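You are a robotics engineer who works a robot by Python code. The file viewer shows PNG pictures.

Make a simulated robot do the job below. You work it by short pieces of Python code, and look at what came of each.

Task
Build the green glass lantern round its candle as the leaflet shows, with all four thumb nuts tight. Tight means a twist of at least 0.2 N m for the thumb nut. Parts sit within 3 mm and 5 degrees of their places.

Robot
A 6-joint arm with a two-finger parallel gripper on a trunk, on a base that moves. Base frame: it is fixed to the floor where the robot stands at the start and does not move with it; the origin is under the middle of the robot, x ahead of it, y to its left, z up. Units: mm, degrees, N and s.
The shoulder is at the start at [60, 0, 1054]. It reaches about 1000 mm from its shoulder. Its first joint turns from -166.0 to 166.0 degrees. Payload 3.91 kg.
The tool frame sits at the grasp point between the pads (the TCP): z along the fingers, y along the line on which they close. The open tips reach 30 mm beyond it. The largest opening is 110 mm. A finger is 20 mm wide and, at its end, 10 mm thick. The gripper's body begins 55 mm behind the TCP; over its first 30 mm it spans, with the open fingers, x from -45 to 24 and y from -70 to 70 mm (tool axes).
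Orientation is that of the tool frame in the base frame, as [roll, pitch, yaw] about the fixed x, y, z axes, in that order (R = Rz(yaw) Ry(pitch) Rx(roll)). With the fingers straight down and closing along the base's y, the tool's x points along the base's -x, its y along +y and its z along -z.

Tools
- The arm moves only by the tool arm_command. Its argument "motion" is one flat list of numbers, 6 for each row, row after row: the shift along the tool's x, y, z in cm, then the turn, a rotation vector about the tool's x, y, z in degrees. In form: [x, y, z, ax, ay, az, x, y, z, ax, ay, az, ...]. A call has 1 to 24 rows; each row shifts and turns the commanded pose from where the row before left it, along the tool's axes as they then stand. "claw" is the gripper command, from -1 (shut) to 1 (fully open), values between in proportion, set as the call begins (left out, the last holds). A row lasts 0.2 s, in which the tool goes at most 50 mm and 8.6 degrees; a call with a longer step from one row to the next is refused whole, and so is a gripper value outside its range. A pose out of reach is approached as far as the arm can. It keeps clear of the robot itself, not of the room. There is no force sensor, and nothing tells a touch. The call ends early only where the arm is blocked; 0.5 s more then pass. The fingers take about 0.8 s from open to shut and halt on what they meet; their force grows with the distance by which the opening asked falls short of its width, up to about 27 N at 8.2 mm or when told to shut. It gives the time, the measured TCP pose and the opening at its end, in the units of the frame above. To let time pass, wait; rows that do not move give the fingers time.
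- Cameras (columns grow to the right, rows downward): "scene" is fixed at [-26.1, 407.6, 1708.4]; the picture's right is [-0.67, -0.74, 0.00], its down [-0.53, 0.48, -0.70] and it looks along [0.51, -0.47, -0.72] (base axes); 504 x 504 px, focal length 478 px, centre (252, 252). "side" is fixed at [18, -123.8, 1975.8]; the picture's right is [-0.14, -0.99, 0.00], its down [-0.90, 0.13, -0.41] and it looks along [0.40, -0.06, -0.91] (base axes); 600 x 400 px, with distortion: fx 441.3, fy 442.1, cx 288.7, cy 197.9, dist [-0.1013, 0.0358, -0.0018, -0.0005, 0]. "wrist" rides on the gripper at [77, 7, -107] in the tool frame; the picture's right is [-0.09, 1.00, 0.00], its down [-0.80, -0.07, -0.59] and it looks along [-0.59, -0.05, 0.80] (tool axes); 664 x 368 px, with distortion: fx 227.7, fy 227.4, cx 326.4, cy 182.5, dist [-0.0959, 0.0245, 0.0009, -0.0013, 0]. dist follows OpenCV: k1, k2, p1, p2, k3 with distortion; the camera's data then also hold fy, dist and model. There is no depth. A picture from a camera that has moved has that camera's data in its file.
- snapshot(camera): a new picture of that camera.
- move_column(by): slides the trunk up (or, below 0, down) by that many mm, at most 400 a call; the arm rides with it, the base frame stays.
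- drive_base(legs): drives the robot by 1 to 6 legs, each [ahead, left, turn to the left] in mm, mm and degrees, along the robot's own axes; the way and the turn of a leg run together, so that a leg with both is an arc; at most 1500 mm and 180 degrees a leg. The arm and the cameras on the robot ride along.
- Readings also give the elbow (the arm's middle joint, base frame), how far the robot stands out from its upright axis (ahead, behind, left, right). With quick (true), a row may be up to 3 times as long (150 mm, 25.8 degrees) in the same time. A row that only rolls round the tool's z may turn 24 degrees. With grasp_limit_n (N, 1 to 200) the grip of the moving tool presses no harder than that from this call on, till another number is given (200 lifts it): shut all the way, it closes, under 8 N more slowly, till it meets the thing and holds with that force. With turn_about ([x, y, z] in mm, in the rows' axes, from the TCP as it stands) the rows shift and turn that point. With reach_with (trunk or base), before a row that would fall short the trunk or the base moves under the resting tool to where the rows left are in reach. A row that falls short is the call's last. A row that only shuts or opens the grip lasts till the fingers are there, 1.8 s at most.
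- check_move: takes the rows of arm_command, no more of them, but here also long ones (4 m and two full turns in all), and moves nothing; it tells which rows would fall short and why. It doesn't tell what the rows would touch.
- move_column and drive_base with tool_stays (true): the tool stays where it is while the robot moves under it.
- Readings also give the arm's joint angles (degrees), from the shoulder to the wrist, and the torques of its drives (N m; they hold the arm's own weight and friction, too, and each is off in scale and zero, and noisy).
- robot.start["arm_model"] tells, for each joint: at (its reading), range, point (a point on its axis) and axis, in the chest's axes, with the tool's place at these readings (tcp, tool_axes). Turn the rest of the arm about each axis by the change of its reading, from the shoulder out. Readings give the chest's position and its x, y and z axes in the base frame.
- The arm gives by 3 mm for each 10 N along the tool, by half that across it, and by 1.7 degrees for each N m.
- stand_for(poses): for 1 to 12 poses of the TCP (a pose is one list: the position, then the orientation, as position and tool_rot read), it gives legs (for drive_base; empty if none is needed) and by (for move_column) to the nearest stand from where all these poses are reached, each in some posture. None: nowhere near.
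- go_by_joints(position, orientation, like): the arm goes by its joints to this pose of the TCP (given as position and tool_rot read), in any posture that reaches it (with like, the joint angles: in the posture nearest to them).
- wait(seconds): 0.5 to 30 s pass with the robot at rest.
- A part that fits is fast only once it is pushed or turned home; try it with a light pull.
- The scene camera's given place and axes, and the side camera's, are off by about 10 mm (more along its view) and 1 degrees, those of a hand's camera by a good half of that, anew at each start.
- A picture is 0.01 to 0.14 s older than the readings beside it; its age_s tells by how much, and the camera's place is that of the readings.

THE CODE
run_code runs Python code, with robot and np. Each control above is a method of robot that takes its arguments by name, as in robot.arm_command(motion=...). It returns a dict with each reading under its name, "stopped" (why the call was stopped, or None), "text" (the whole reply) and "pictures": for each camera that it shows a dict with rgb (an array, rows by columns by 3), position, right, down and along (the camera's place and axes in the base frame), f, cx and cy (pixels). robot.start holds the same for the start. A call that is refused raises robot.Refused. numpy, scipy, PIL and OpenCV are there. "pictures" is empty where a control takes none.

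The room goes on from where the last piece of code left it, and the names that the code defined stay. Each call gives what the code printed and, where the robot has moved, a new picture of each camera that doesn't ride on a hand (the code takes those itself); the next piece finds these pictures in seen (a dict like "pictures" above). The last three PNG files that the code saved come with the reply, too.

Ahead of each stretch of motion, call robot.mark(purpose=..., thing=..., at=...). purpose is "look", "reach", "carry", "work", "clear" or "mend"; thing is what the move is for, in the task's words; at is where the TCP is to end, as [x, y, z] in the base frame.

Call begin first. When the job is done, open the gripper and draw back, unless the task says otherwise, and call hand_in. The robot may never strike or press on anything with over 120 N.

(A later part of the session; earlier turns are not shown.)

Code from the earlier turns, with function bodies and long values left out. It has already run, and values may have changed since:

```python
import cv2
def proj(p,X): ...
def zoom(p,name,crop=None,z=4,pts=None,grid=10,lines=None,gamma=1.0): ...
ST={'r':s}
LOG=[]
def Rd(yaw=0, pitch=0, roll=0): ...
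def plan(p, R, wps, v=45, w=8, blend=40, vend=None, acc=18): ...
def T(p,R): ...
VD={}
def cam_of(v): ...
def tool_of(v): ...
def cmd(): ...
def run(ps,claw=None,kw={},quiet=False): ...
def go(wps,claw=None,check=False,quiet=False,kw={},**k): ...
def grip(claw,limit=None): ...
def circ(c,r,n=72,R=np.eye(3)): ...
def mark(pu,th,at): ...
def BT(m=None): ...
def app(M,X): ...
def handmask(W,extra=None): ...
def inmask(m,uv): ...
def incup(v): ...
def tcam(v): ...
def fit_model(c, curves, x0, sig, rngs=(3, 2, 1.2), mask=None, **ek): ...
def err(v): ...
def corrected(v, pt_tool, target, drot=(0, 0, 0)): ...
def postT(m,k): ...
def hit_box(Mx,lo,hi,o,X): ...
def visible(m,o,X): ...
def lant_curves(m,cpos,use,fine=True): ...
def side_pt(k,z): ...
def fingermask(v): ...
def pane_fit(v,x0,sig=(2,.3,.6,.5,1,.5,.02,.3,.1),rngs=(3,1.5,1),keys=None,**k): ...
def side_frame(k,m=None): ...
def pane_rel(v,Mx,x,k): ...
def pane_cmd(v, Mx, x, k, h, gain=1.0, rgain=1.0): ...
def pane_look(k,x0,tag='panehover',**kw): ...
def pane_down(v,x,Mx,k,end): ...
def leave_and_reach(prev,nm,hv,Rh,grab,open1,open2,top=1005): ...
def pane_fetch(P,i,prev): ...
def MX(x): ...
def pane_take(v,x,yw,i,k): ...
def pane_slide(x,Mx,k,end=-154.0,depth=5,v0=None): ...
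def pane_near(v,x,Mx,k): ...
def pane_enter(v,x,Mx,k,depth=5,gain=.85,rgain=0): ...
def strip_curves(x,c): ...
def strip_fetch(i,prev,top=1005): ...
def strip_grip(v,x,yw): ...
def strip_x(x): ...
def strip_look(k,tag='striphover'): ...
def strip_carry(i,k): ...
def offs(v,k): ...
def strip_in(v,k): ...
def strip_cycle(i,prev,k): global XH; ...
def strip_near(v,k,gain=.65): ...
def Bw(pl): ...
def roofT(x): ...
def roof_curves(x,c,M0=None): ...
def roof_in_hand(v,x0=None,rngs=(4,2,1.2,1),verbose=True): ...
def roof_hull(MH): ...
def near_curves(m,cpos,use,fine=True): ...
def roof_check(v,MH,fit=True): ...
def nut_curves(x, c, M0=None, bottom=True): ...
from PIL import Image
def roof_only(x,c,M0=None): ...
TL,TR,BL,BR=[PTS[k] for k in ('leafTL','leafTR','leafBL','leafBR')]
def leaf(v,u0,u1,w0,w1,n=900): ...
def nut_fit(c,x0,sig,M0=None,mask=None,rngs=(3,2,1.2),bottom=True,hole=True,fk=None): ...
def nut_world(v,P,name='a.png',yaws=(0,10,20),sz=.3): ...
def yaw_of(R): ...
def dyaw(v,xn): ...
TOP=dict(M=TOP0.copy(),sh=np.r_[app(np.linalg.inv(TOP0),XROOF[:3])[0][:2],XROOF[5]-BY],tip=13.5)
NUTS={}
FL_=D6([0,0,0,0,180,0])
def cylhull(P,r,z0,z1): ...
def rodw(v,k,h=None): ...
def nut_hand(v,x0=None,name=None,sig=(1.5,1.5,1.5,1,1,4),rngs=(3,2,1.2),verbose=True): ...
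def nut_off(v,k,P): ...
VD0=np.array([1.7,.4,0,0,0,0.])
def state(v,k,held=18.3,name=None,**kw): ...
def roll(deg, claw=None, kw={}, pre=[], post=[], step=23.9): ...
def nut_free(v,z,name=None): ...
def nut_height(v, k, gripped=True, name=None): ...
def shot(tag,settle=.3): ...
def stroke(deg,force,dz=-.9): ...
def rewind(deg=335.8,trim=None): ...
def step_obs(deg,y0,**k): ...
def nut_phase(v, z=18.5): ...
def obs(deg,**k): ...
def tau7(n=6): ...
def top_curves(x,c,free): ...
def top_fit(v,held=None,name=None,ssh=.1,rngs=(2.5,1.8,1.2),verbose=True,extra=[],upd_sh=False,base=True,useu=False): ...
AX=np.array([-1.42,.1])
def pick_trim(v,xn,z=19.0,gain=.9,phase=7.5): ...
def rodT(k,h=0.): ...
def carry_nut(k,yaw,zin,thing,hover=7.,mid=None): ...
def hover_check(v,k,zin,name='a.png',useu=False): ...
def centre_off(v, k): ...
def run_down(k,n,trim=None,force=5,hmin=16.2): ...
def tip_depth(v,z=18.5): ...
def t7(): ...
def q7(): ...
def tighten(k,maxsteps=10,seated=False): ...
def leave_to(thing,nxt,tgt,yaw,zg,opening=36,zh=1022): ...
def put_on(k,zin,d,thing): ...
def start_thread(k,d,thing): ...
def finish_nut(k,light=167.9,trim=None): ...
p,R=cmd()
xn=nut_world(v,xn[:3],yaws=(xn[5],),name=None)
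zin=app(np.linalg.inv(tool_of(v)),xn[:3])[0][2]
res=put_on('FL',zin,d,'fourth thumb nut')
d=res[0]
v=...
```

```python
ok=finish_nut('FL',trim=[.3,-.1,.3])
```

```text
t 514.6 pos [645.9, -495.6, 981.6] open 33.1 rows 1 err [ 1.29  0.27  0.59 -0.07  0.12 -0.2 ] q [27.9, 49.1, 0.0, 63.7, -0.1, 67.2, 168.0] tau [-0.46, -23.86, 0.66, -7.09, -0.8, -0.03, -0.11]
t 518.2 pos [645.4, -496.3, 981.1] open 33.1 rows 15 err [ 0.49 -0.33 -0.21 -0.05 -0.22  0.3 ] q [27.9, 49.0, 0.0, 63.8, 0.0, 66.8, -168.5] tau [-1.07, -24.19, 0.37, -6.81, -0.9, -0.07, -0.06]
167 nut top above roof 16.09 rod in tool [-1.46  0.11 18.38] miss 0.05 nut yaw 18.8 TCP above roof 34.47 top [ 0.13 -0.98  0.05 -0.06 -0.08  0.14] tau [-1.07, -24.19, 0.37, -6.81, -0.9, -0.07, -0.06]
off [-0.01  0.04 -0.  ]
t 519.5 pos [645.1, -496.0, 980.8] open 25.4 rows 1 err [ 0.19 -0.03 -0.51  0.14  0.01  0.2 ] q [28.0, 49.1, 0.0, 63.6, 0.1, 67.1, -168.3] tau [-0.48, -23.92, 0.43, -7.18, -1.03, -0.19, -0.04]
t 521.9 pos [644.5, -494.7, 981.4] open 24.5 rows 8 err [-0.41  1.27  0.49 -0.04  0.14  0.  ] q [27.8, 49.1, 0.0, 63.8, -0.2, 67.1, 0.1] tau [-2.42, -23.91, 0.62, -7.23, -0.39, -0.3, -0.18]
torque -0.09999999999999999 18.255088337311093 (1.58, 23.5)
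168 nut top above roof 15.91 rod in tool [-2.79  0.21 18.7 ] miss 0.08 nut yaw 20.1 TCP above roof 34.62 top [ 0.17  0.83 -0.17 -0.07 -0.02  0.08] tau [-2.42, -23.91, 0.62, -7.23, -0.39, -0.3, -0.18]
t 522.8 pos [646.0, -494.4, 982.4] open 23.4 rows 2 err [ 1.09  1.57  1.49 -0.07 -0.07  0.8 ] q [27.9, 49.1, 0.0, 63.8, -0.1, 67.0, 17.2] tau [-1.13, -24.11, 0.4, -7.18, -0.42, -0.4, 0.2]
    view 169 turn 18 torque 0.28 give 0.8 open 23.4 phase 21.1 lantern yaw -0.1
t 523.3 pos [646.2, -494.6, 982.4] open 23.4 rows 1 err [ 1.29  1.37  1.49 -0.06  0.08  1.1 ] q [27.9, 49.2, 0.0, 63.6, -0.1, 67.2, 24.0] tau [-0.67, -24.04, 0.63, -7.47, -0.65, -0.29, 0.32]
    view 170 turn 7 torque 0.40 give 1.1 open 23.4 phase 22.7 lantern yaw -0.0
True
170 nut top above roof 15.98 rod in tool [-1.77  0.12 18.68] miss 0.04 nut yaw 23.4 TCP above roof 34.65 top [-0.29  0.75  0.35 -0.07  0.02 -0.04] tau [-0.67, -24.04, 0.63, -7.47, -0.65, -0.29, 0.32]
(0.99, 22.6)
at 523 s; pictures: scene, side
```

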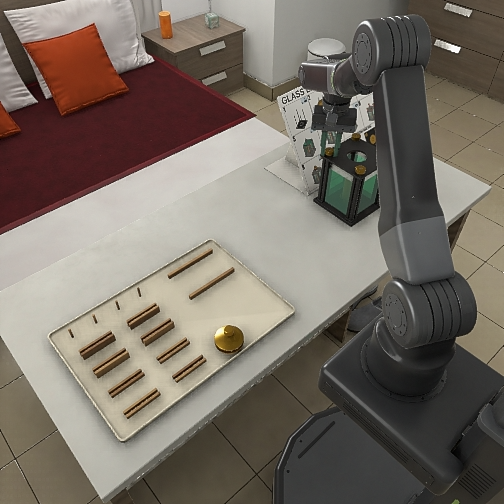

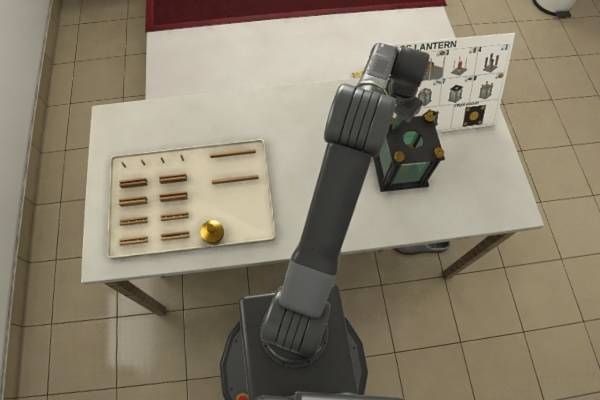

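```python
NUTS['FL']=15.5
def best_leaf(u,w,n=3):
    P8=TL+(TR-TL)*u+(BL-TL)*w;cand=[]
    for v in range(len(LOG)):
        c=cam_of(v);d=P8-c['position']
        if np.dot(d,c['along'])>.4*np.linalg.norm(d):
            uv=proj(c,P8[None])
            if inmask(handmask(LOG[v]),uv)[0] and not hit_box(BT(),[-72,-72,0],[72,72,160],c['position'],P8[None])[0]:
                J=proj(c,np.array([P8+(TR-TL)*.01,P8+(BL-TL)*.01*422/303]))-uv;cand.append((round(np.linalg.svd(J)[1].min(),2),v))
    cand.sort(reverse=True);return cand
cand=best_leaf(.14,.84);print(cand[:10])
Image.fromarray(np.hstack([leaf(v,0,.29,.66,1.0,560) for _,v in cand[:3]])).save('a.png')
cand2=best_leaf(.38,.84);print(cand2[:6])
Image.fromarray(np.hstack([leaf(v,.25,.54,.66,1.0,560) for _,v in cand2[:3]])).save('b.png')
P=np.array([456,35,808.]);cand=[]
for v in range(len(LOG)):
    c=cam_of(v);d=P-c['position'];dist=np.linalg.norm(d)
    if np.dot(d,c['along'])<0.5*dist: continue
    uv=proj(c,P[None])[0]
    if inmask(handmask(LOG[v]),uv[None])[0]: cand.append((round(dist/np.cos(np.arcsin(-d[2]/dist))),v,round(dist),round(np.degrees(np.arcsin(-d[2]/dist)))))
cand.sort();print(cand[:10])
def aimview(v,P,half=50,n=450):
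    c=cam_of(v);d=P-c['position'];L=np.linalg.norm(d);d/=L;r=np.cross(d,[0,0,1.]);r/=np.linalg.norm(r);dn=np.cross(d,r)
    g=np.linspace(-half,half,n);X=P+g[None,:,None]*r+g[:,None,None]*dn
    uv=proj(c,X.reshape(-1,3)).reshape(n,n,2).astype(np.float32);return cv2.remap(c['rgb'],uv[...,0],uv[...,1],cv2.INTER_CUBIC)
ims=[aimview(k[1],P) for k in cand[:6]]
Image.fromarray(np.vstack([np.hstack(ims[:3]),np.hstack(ims[3:6])])).save('c.png')
```

```text
[(np.float64(3.27), 52), (np.float64(2.81), 137), (np.float64(2.8), 138), (np.float64(2.79), 136), (np.float64(2.66), 69), (np.float64(2.49), 125), (np.float64(2.39), 167), (np.float64(2.39), 165), (np.float64(2.39), 164), (np.float64(2.37), 163)]
[(np.float64(5.05), 58), (np.float64(4.44), 52), (np.float64(4.0), 64), (np.float64(3.46), 0), (np.float64(3.43), 63), (np.float64(3.4), 62)]
[(253, 125, 205, 36), (276, 124, 208, 41), (386, 5, 129, 70), (583, 4, 158, 74), (720, 11, 183, 75), (721, 98, 646, 26), (722, 99, 647, 26), (723, 112, 649, 26), (724, 104, 650, 26), (725, 102, 651, 26)]
at 523 s; pictures: a.png, b.png, c.png
```

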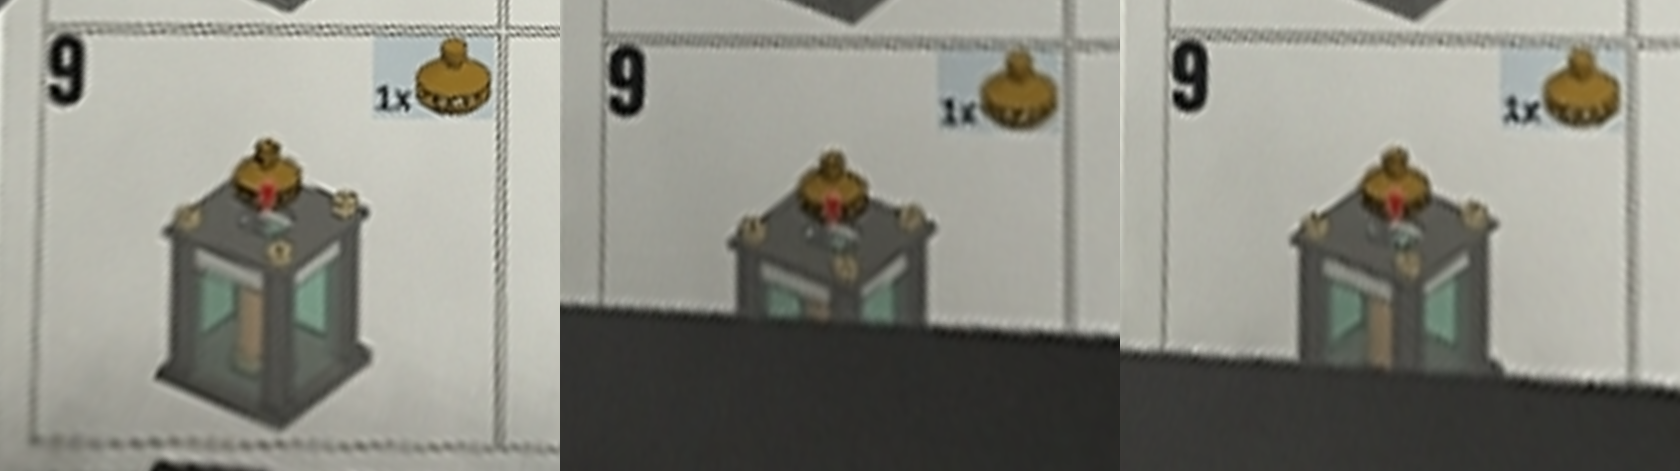

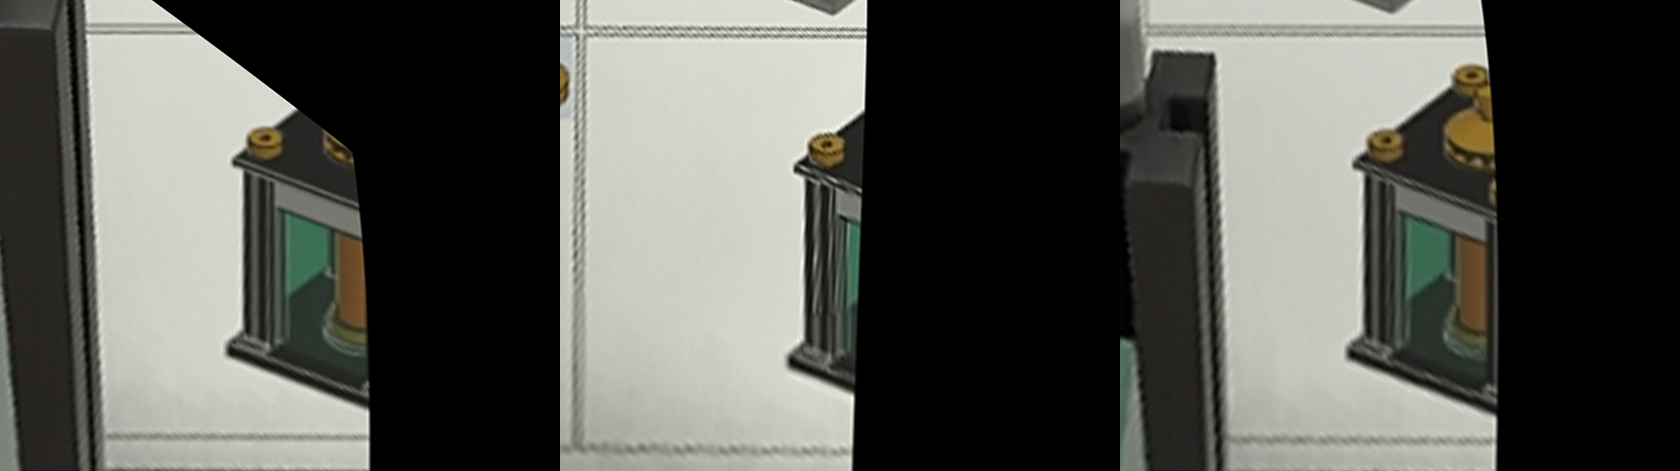

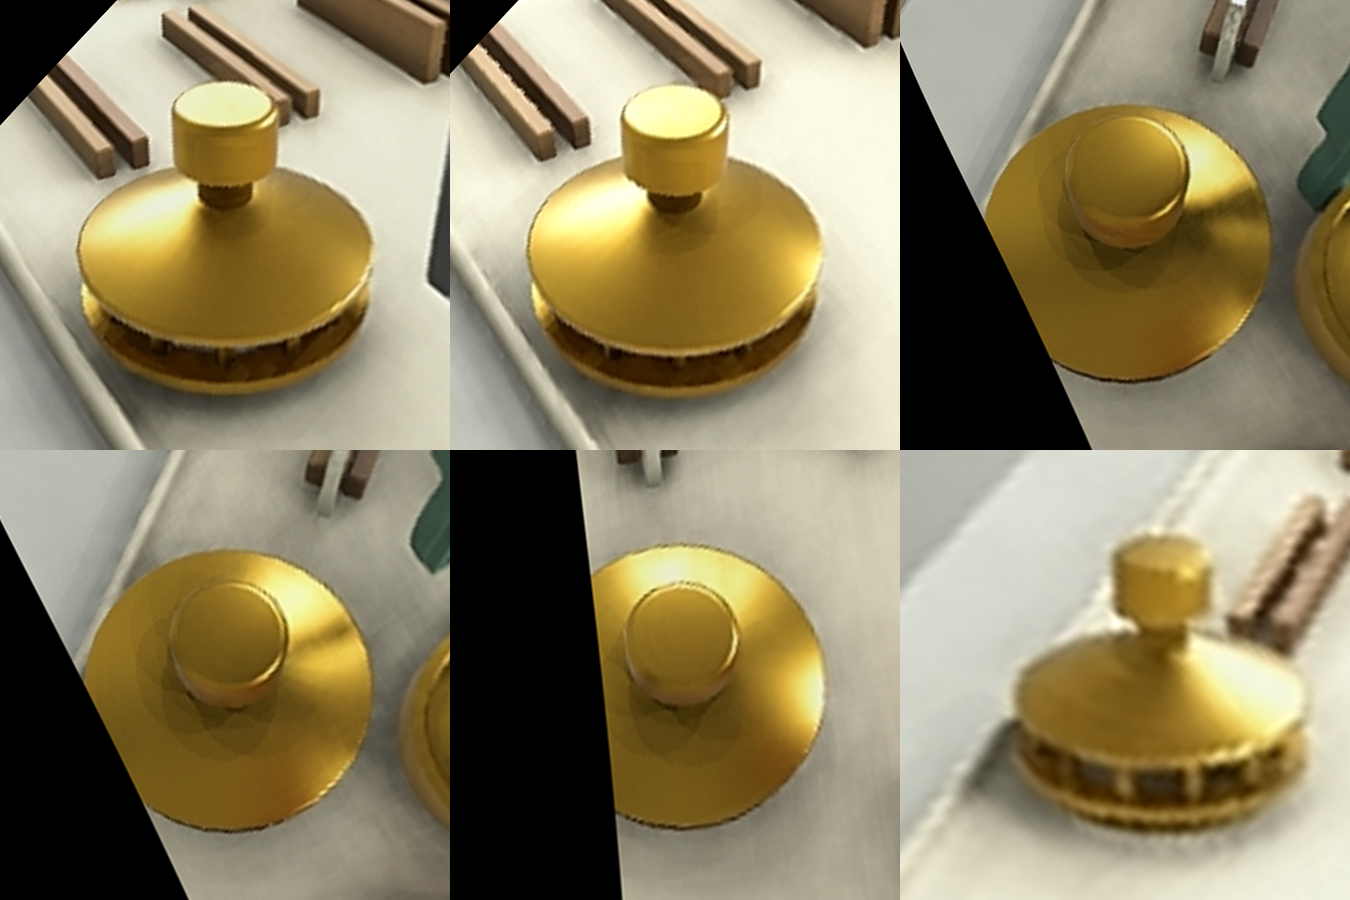

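```python
for v in (124,125):VD[v]=VD0.copy()
def rim(P,r,c,a0,a1,n=24,R=np.eye(3)):
    # arc of a level circle; angle 0 points to the camera
    d=R.T@(c['position']-P);b=np.arctan2(d[1],d[0]);a=b+np.radians(np.linspace(a0,a1,n))
    return P+r*np.c_[np.cos(a),np.sin(a),0*a]@R.T
def cap_geo(x,c):
    cx,cy,zk,rk,hk,zd,rd,zf,rf=x;o={};f=lambda z:np.array([cx,cy,z])
    o['kt']=rim(f(zk-.7),rk-.2,c,110,250,14);o['kb']=rim(f(zk-hk+.5),rk-.1,c,-50,50,10)
    o['d1']=rim(f(zd),rd,c,85,125,10);o['d2']=rim(f(zd),rd,c,-125,-85,10);o['d3']=rim(f(zd-.5),rd,c,-45,45,14)
    o['f']=rim(f(zf),rf,c,-65,65,24)
    for s in (1,-1):o[f'ks{s}']=np.vstack([rim(f(z),rk,c,s*87,s*87,1) for z in np.linspace(zk-3,zk-hk+3,5)])
    return o
cs=[cam_of(124),cam_of(125)]
xc,med,pts=fit_model(cs,cap_geo,[455,34.5,836,11,16,801,32,787,32],[3,3,1,2,3,4,3,4,3],rngs=(6,4,2.5,1.5,1.2));print(xc,med)
c=cs[1];zoom(c,'a.png',(470,60,664,230),6,grid=0,pts=proj(c,np.vstack(list(cap_geo(xc,c).values()))))
c=cam_of(98);P=np.array([*xc[:2],808]);
ims=[aimview(u,P,45,500) for u in (98,102,112)]
Image.fromarray(np.hstack(ims)).save('c.png')
```

```text
[456.44  35.71 837.75  10.98  18.03 802.52  33.85 791.49  33.34] 0.18517171130550403
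at 523 s; pictures: a.png, c.png
```

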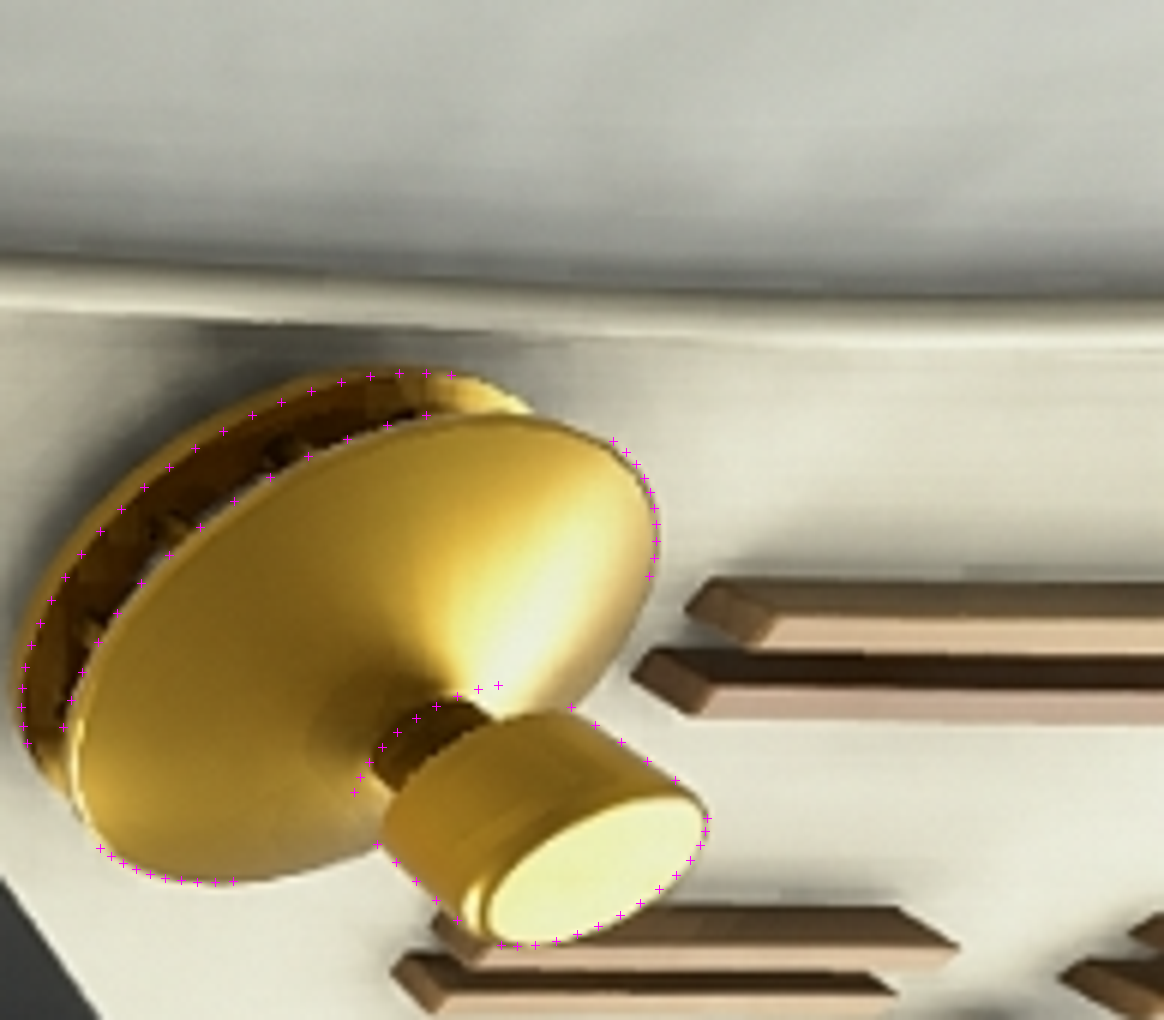

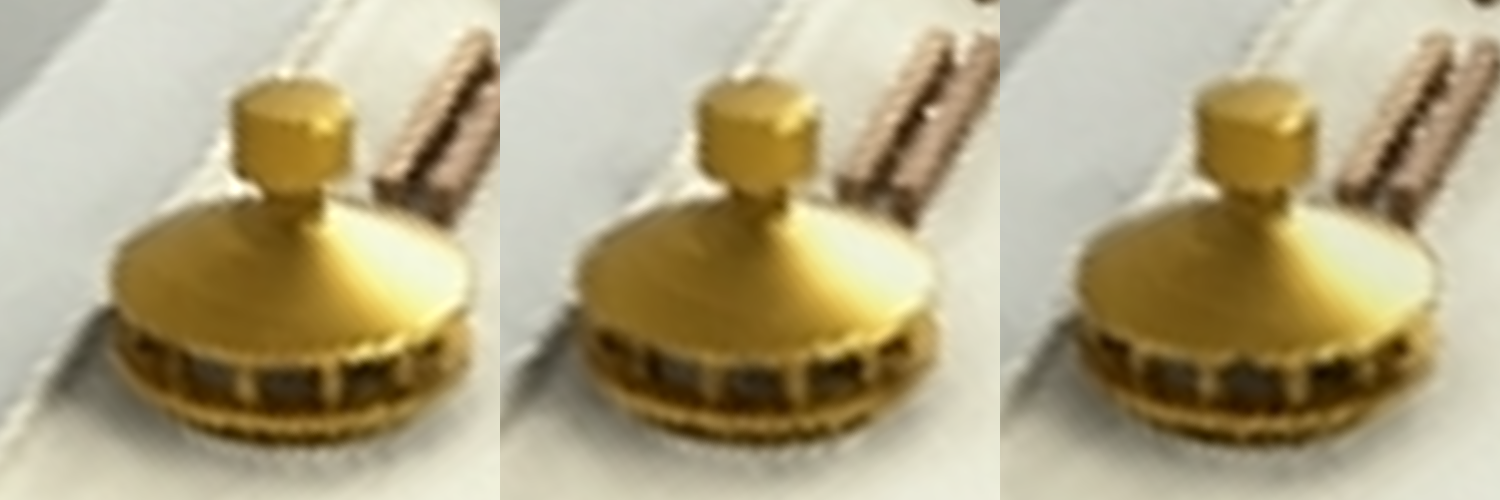

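```python
v=leave_to('fourth thumb nut','brass cap',[455.8,35.3,874],0,849,opening=38)
c=cam_of(v)
def cap_geo2(x,c,M0=None):
    # x: pose of the knob's top (6), then rk, dome drop, dome radius
    M=roofT(x) if M0 is None else M0@roofT(x);R=M[:3,:3];rk,dd,rd=x[6:9];f=lambda z:app(M,[0,0,z])[0];o={}
    o['kt']=rim(f(-.5),rk-.2,c,95,265,20,R)
    o['d']=rim(f(-dd),rd,c,62,298,70,R)
    return o
xk,med,pts=fit_model(c,cap_geo2,[456,35.5,837,0,0,0,11,35,33.9],[3,3,1,.01,.01,.01,.5,2,.5],rngs=(6,4,2.5,1.5,1.2),mask=handmask(LOG[v]));print(xk,med)
zoom(c,'a.png',(230,70,420,215),7,grid=0,pts=proj(c,np.vstack(list(cap_geo2(xk,c).values()))))
```

```text
t 524.0 pos [646.1, -494.6, 982.3] open 38.6 rows 1 err [1.19 1.37 1.39 0.1  0.2  0.  ] q [27.9, 49.2, 0.0, 63.6, 0.0, 67.2, 24.9] tau [-0.43, -23.5, 0.53, -7.07, -0.84, 0.02, -0.06]
t 528.7 pos [456.7, 35.5, 872.4] open 38.6 rows 18 err [ 0.9  0.2 -1.6 -0.4 -0.1 -0.1] q [-41.3, 39.3, 0.0, 112.5, -0.7, 28.3, 42.0] tau [-0.6, -16.12, 0.56, -2.07, -0.36, -0.1, -0.16]
[456.13  33.93 836.03  -0.    -0.     0.    11.14  32.3   32.89] 0.26286987159432523
at 529 s; pictures: scene, side, a.png
```

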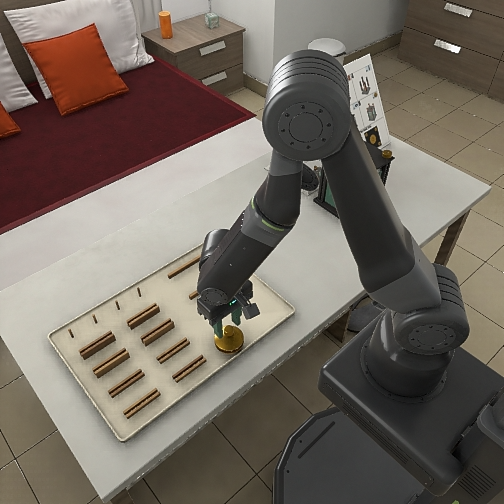

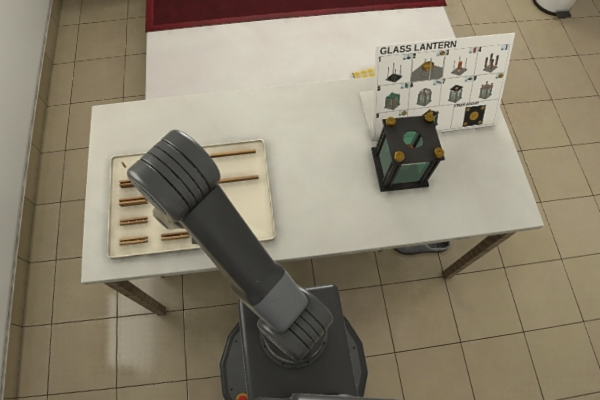

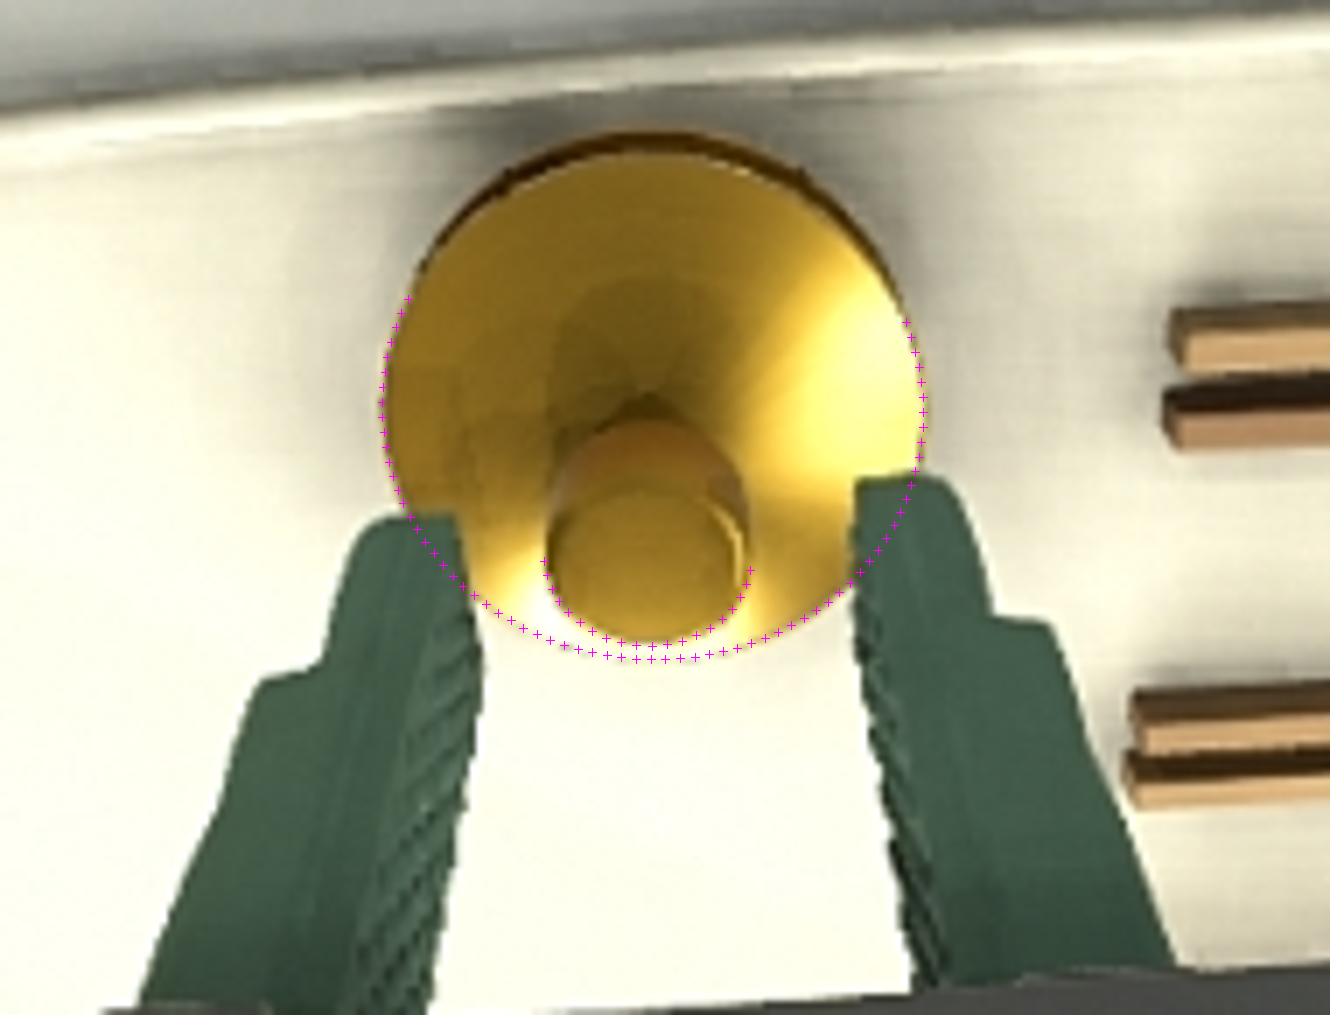

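```python
vpre=v
p1,R1=corrected(v,[AX[0],AX[1],13.],xk[:3]);p,R=cmd();p1[:2]=p[:2]+.85*(p1[:2]-p[:2]);print(p1)
go([([p1[0],p1[1],p[2]-6],R1,3),(p1,R1)],v=9)
v=shot('cap at grasp',0.5);VD[v]=VD0.copy();vg=v
def cap_geo3(x,c,M0=None,geo=None):
    M=roofT(x) if M0 is None else M0@roofT(x);R=M[:3,:3];rk,dd,rd,df,rf=x[6:11] if geo is None else geo;f=lambda z:app(M,[0,0,z])[0];o={}
    o['kt']=rim(f(-.5),rk-.2,c,110,250,16,R)
    o['d']=rim(f(-dd),rd,c,70,290,60,R);o['dn']=rim(f(-dd-.4),rd,c,-35,35,14,R)
    o['f']=rim(f(-df),rf,c,-45,45,20,R)
    return o
cs=[cam_of(vpre),cam_of(vg)];mks=[handmask(LOG[u]) for u in (vpre,vg)]
xk2,med,pts=fit_model(cs,cap_geo3,[*xk[:6],11,32.5,33,46.5,33],[2,2,1,.01,.01,.01,.5,2,.7,2,.7],rngs=(2.5,1.5,1.2),mask=mks);print(xk2,med)
GEO=xk2[6:].copy()
c=cs[1];xg,med,_=fit_model(c,lambda x,c:cap_geo3(x,c,geo=GEO),xk2[:6],[2,2,1,.01,.01,.01],rngs=(2.5,1.5,1.2),mask=mks[1])
print('knob top in tool',app(np.linalg.inv(tool_of(vg)),xg[:3]),med)
zoom(c,'a.png',(230,70,420,215),7,grid=0,pts=proj(c,np.vstack(list(cap_geo3(xg,c,geo=GEO).values()))))
```

```text
[455.74  33.8  850.37]
t 529.7 pos [456.0, 34.3, 848.5] open 38.6 rows 3 err [ 0.26  0.5  -1.87 -0.4   0.   -0.1 ] q [-41.3, 43.1, 0.0, 112.8, -0.8, 24.4, 42.1] tau [-0.98, -17.68, 0.57, -1.34, -0.44, -0.08, -0.06]
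[456.66  34.37 834.86  -0.    -0.     0.    11.16  33.01  33.65  46.77  32.61] 0.26720287281211474
knob top in tool [[-2.25 -0.36 13.1 ]] 0.18911660636444694
at 530 s; pictures: scene, side, a.png
```

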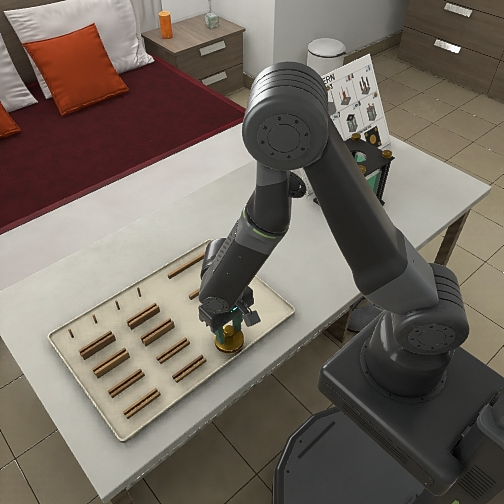

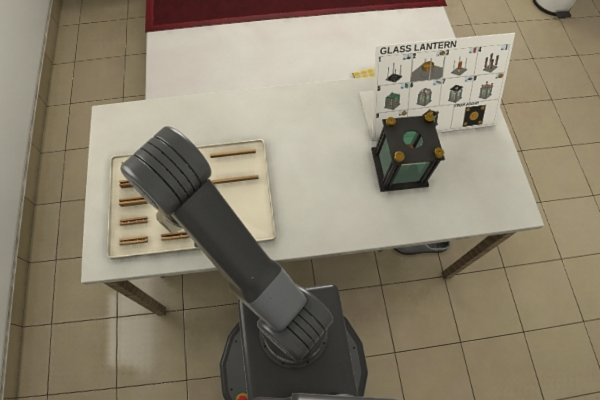

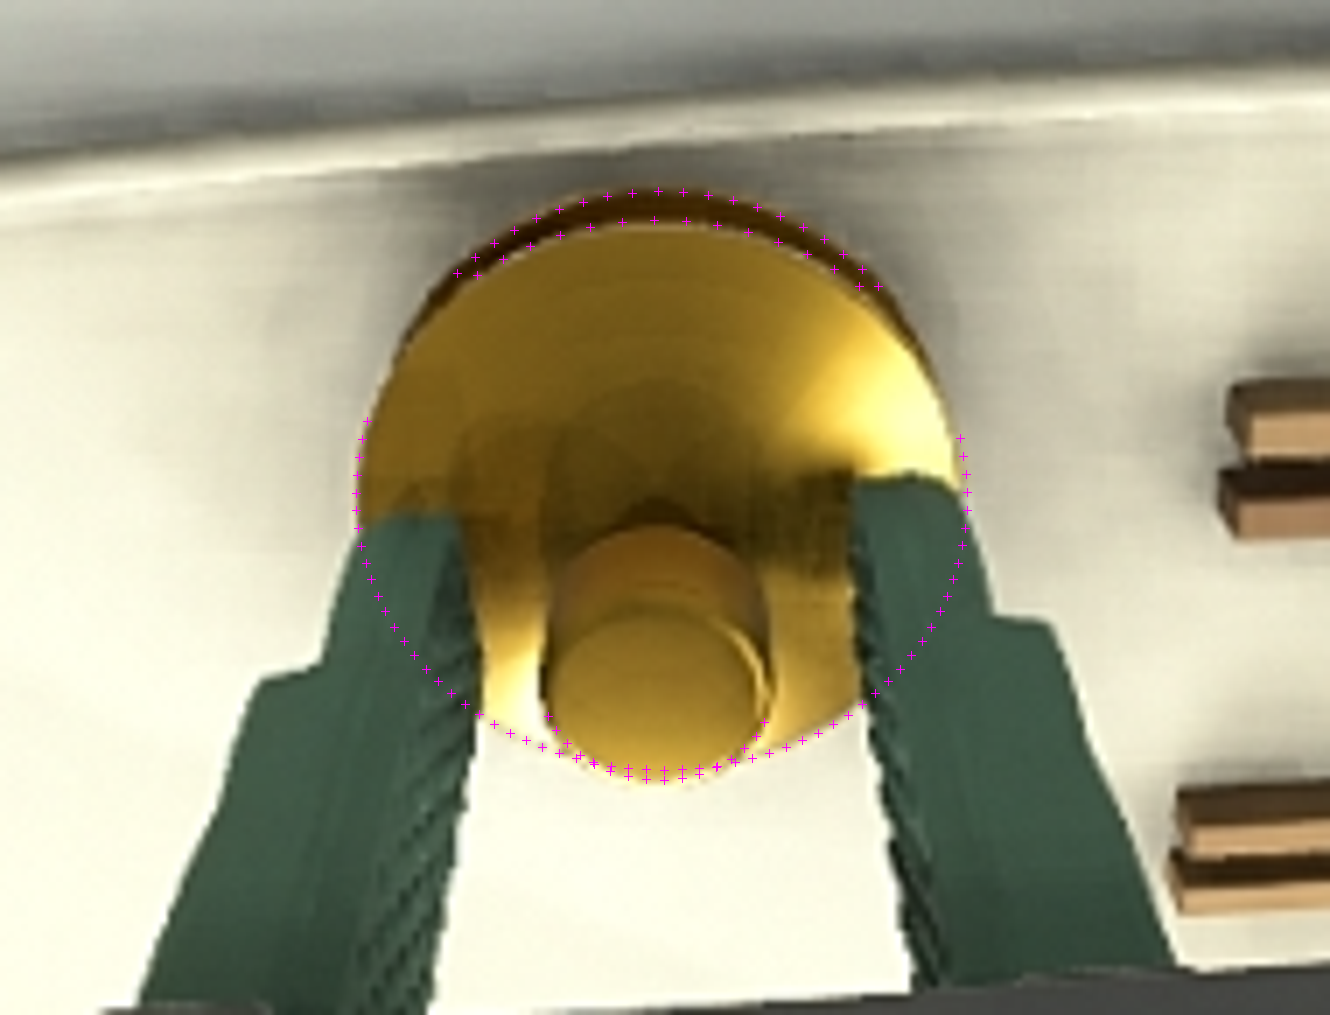

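```python
grip(-1,18)
p,R=cmd();Rt=Rd(0)
hole=app(TOP['M'],[.55,.6,0])[0];pt=hole+[-.5,.6,4.5+67.5]
mark('carry','brass cap',(hole+[0,0,59.5]).round(1).tolist())
u=(p-pt)[:2];u/=np.linalg.norm(u)
wps=[(p+[0,0,45],R,25),(np.r_[p[:2]-u*130,1020],Rt,90),(np.r_[pt[:2]+u*70,1060],Rt,55),([pt[0],pt[1],1052],Rt,16),(pt,Rt)]
ps=plan(p,R,wps,v=42,vend=(8,10))
for q,Q in ps:
    if q[1]<-425 and np.linalg.norm(q[:2]-pt[:2])>15: assert q[2]>1042,q
run(ps)
v=shot('cap hover',.8)
def cap_check(v,x0=None,name='a.png'):
    tc=tcam(v)
    if x0 is None:x0=[2.0,-.2,-13.1,0,0,0]
    x,med,_=fit_model(tc,lambda x,c:cap_geo3(x,c,M0=FL_,geo=GEO),x0,[1,.7,1,1.5,1.5,.01],rngs=(3,2,1.2),mask=handmask(LOG[v]))
    Mc=FL_@roofT(x);Ti=np.linalg.inv(np.linalg.inv(T(*LOG[v]['tcp']))@TOP['M'])
    hull=app(Ti@Mc,cylhull([0,0],36,-55,-30))
    top_fit(v,extra=[hull])
    b=app(tool_of(v)@Mc,[0,0,-54.5])[0];hl=app(LOG[v]['top'],[.55,.6,0])[0]
    print('cap in hand',x,round(med,3),'spigot bottom - hole',b-hl,'true-cmd',err(v))
    c=cam_of(v);pp=np.vstack([proj(tc,np.vstack(list(cap_geo3(x,tc,M0=FL_,geo=GEO).values()))),proj(c,circ(hl,28,48))])
    if name:zoom(c,name,(160,30,500,230),4.4,grid=0,gamma=.75,pts=pp)
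    return b-hl,x
d,xcap=cap_check(v)
```

```text
t 531.1 pos [456.2, 34.3, 848.9] open 21.2 rows 1 err [ 0.46  0.5  -1.47 -0.4  -0.1   0.1 ] q [-41.3, 43.0, 0.0, 112.7, -0.8, 24.4, 41.8] tau [-1.2, -17.1, 0.56, -2.22, -0.46, 0.0, -0.03]
t 536.3 pos [590.0, -548.0, 1018.3] open 21.2 rows 21 err [ 0.33 -0.08 -0.4  -0.1  -0.    0.1 ] q [34.9, 45.1, 0.0, 64.4, -0.1, 70.2, -35.1] tau [-0.85, -23.47, 0.39, -7.75, -0.93, -0.03, -0.06]
173 top [ 0.08  0.74 -0.52 -0.01 -0.02 -0.05] shift [0.56 0.6  0.18] n 154 med 0.112
cap in hand [  2.99  -0.16 -12.14   0.68   0.59  -0.  ] 0.23 spigot bottom - hole [0.55 0.65 5.68] true-cmd [-1.29  0.46 -0.21 -0.13  0.    0.13]
at 536 s; pictures: scene, side, a.png
```

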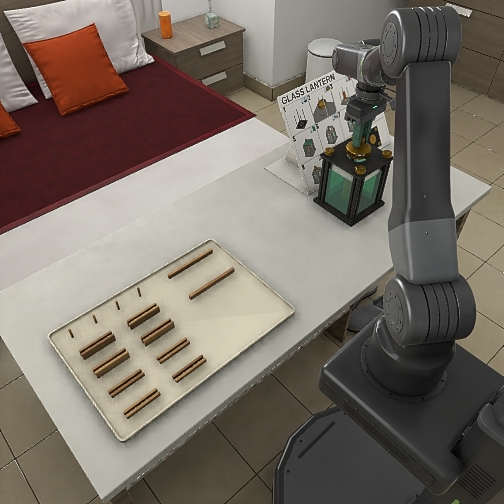

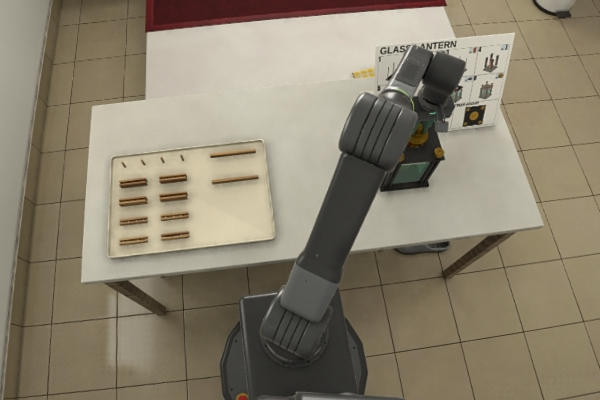

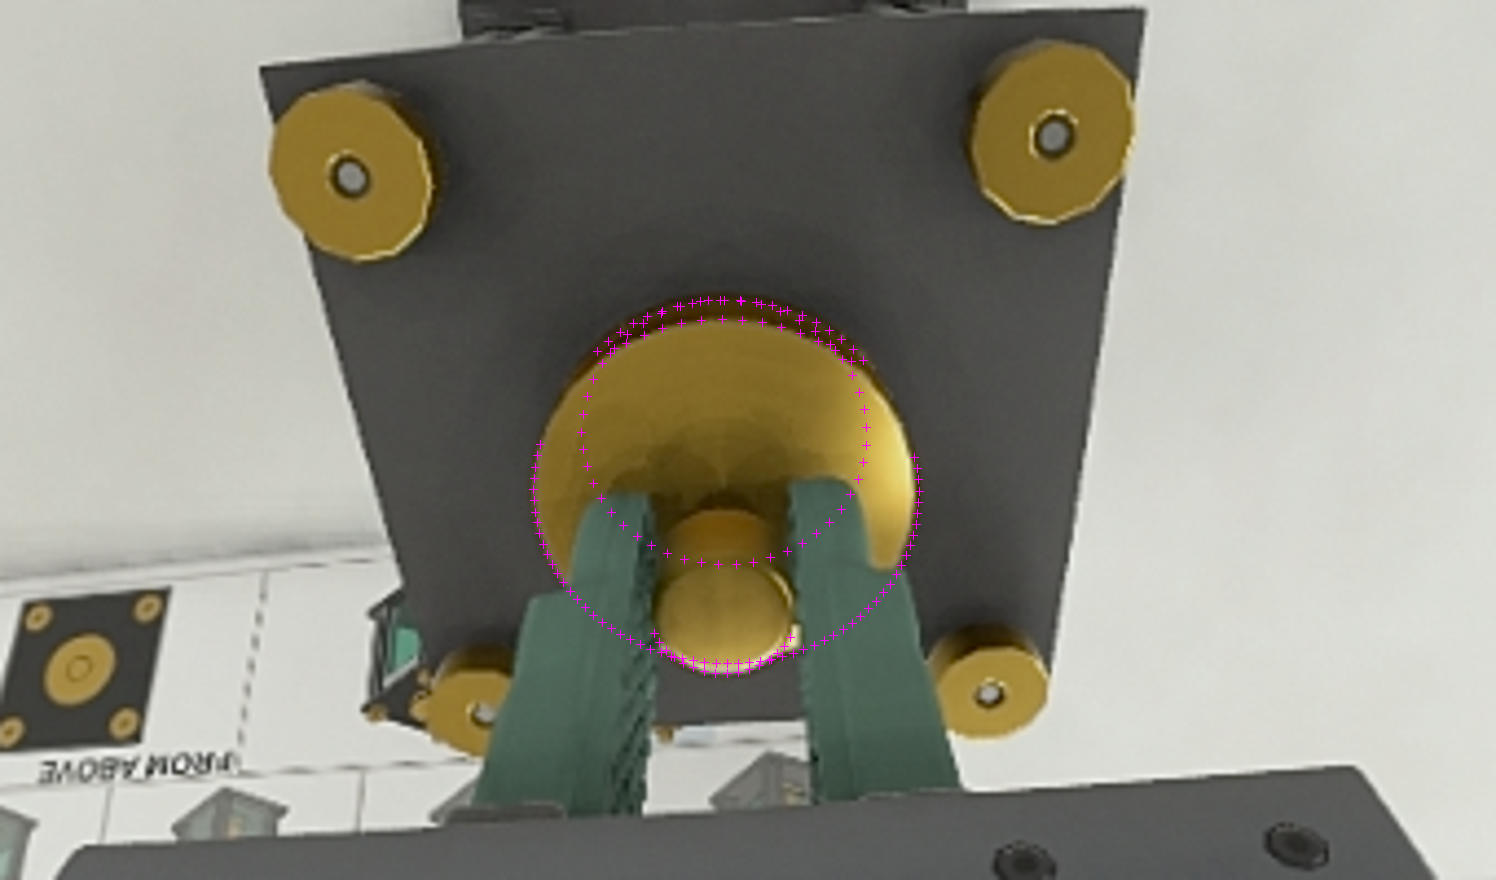

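```python
p,R=cmd();q=p+[-.35,-.45,-8.6]
run([(np.r_[q[:2],p[2]-3],R),(np.r_[q[:2],p[2]-5.8],R),(q,R)])
v=shot('cap entering',.5);d,xcap=cap_check(v,xcap,name=None)
if d[2]<-2 and ST['r']['joint torques'][1]<-22:
    p,R=cmd();q=p+[0,0,-(7.7+d[2])-.8]
    run([((p+q)/2,R),(q,R)])
    v=shot('cap seated',.5);d,xcap=cap_check(v,xcap)
```

```text
t 537.2 pos [589.2, -548.5, 1010.0] open 21.2 rows 3 err [-0.12 -0.13 -0.1  -0.1  -0.1   0.1 ] q [35.0, 45.6, 0.0, 65.1, -0.1, 69.0, -35.2] tau [-0.59, -23.88, 0.5, -7.19, -1.07, 0.1, -0.04]
174 top [-0.07  0.81 -0.59  0.01 -0.06 -0.08] shift [0.54 0.6  0.16] n 157 med 0.107
cap in hand [  2.95  -0.15 -12.06   0.71   0.67   0.  ] 0.245 spigot bottom - hole [-0.34  0.36 -2.48] true-cmd [-1.96  0.61  0.08 -0.1  -0.08  0.11]
t 537.8 pos [588.9, -547.6, 1005.6] open 21.2 rows 2 err [-0.42  0.77  1.52 -0.2  -0.    0.1 ] q [34.9, 45.9, 0.0, 65.2, -0.1, 68.6, -35.1] tau [-0.96, -22.02, 0.56, -5.28, -0.44, 0.12, -0.1]
175 top [-0.64  1.16 -1.52 -0.02 -0.01  0.03] shift [0.55 0.6  0.18] n 168 med 0.145
cap in hand [  3.41  -0.14 -12.56   0.5    1.24   0.  ] 0.172 spigot bottom - hole [ 0.13  0.18 -7.13] true-cmd [-1.88  1.08  1.02 -0.19  0.02  0.14]
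at 538 s; pictures: scene, side, a.png
```

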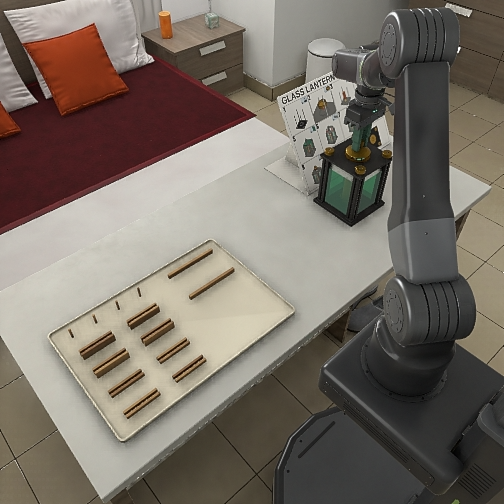

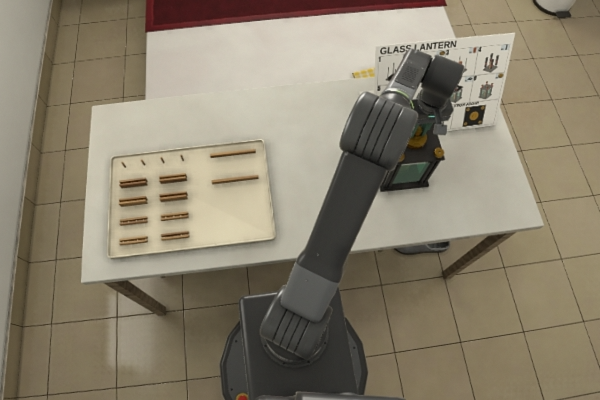

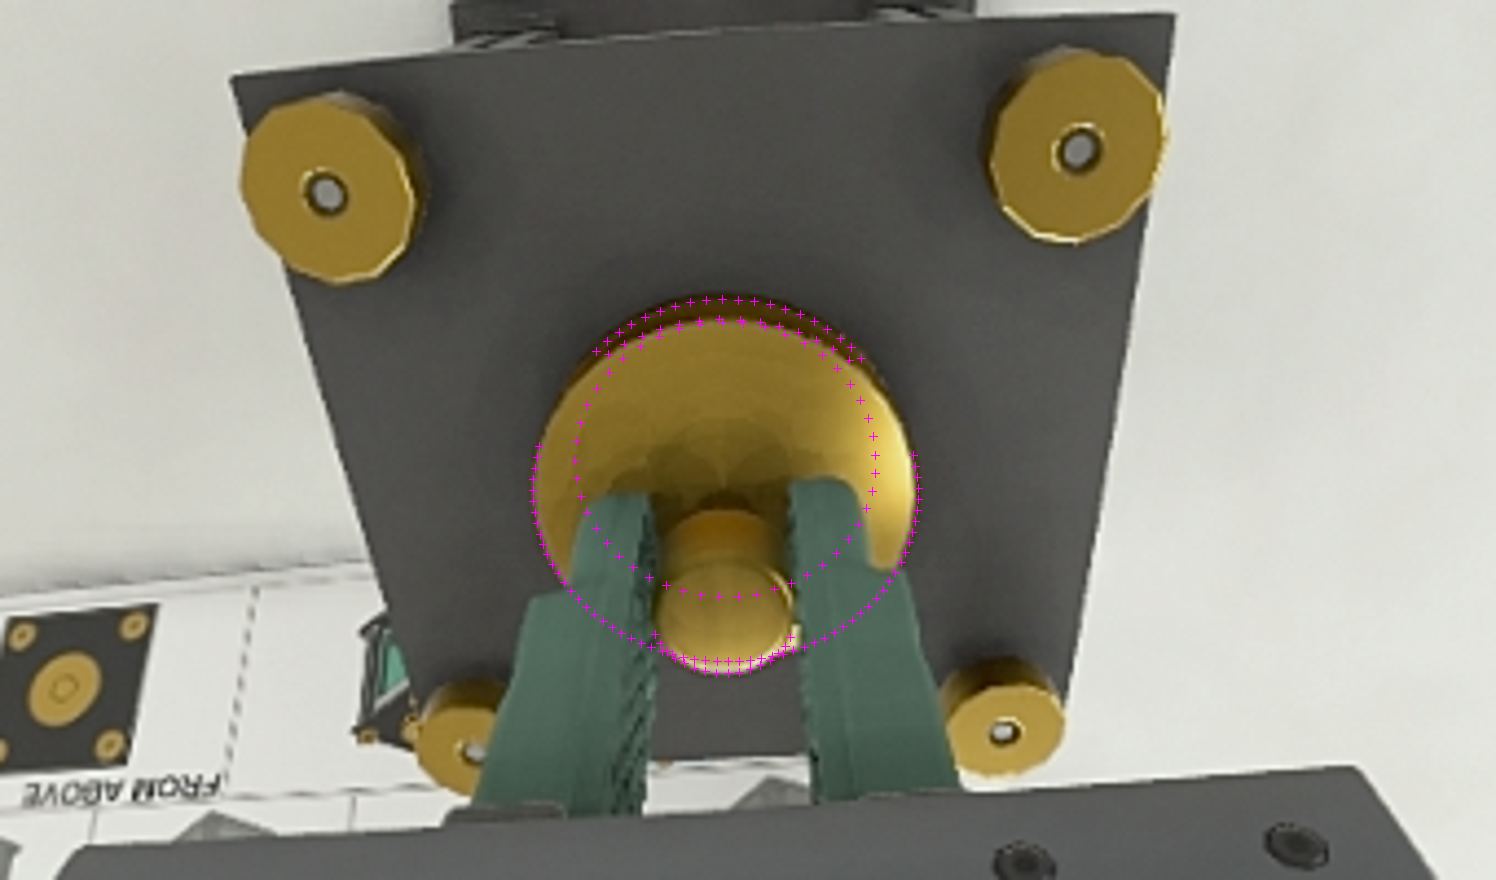

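```python
p,R=cmd()
mark('work','brass cap',(p-[0,0,3]).round(1).tolist())
run([(p-[0,0,1.5],R),(p-[0,0,3],R)],claw=-1,kw={'grasp_limit_n':26})
v=shot('cap pressed',.5);d,xcap=cap_check(v,xcap,name=None)
for u in (174,175,v):print(u,'TCP above roof',app(np.linalg.inv(LOG[u]['top']),tool_of(u)[:3,3])[0])
```

```text
t 538.6 pos [588.8, -547.5, 1005.6] open 21.0 rows 2 err [-0.52  0.87  4.52 -0.1  -0.    0.1 ] q [35.0, 46.1, 0.0, 65.0, -0.1, 68.7, -35.1] tau [-0.57, -18.56, 0.65, -4.69, -0.45, -0.36, -0.1]
176 top [-0.75  1.37 -0.79 -0.01  0.01  0.01] shift [0.54 0.6  0.19] n 165 med 0.108
cap in hand [  3.64  -0.13 -12.85   0.29   1.52   0.  ] 0.173 spigot bottom - hole [-0.02  0.33 -7.69] true-cmd [-2.08  1.55  4.47 -0.13  0.02  0.14]
174 TCP above roof [-2.12  0.47 64.07]
175 TCP above roof [-1.53  0.58 59.92]
176 TCP above roof [-1.65  0.86 59.64]
at 539 s; pictures: scene, side
```

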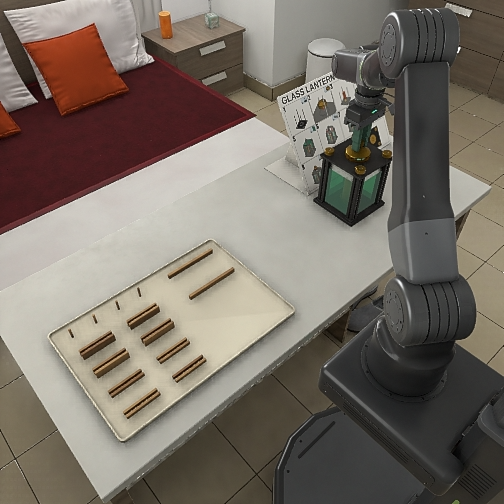

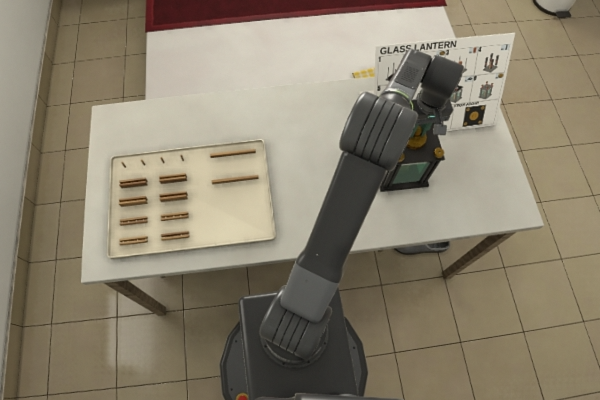

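```python
p,R=cmd()
end=np.array([480.,-440.,1070.])
mark('clear','brass cap',end.tolist())
run([(p+[0,0,3.8],R)])
grip(1.0,200)
p,R=cmd()
go([(p+[0,0,50],R,28),(end,R)],v=35)
v=shot('final',.8)
top_fit(v)
zoom(cam_of(v),'a.png',(120,40,400,250),5,grid=0,gamma=.75)
```

```text
t 539.2 pos [590.4, -547.6, 1007.2] open 21.0 rows 1 err [ 1.08  0.77  2.32 -0.1  -0.    0.1 ] q [34.9, 46.0, 0.0, 65.0, -0.1, 68.8, -35.1] tau [-1.25, -22.52, 0.54, -7.15, -0.78, -0.11, -0.08]
t 540.5 pos [590.4, -547.4, 1006.8] open 109.9 rows 1 err [ 1.08  0.97  1.92 -0.1  -0.    0.1 ] q [34.9, 46.0, 0.0, 65.1, -0.1, 68.7, -35.1] tau [-0.43, -22.95, 0.25, -7.13, -0.76, 0.0, -0.11]
t 542.6 pos [479.4, -439.3, 1069.3] open 109.9 rows 8 err [-0.6  0.7 -0.7 -0.1 -0.1  0.1] q [31.5, 24.0, 0.0, 90.2, -0.1, 65.6, -31.7] tau [-0.31, -14.72, 0.5, -7.04, -0.76, 0.0, -0.12]
177 top [ 0.07  0.28  0.25 -0.04  0.07  0.01] shift [0.56 0.61 0.23] n 115 med 0.112
at 543 s; pictures: scene, side, a.png
```

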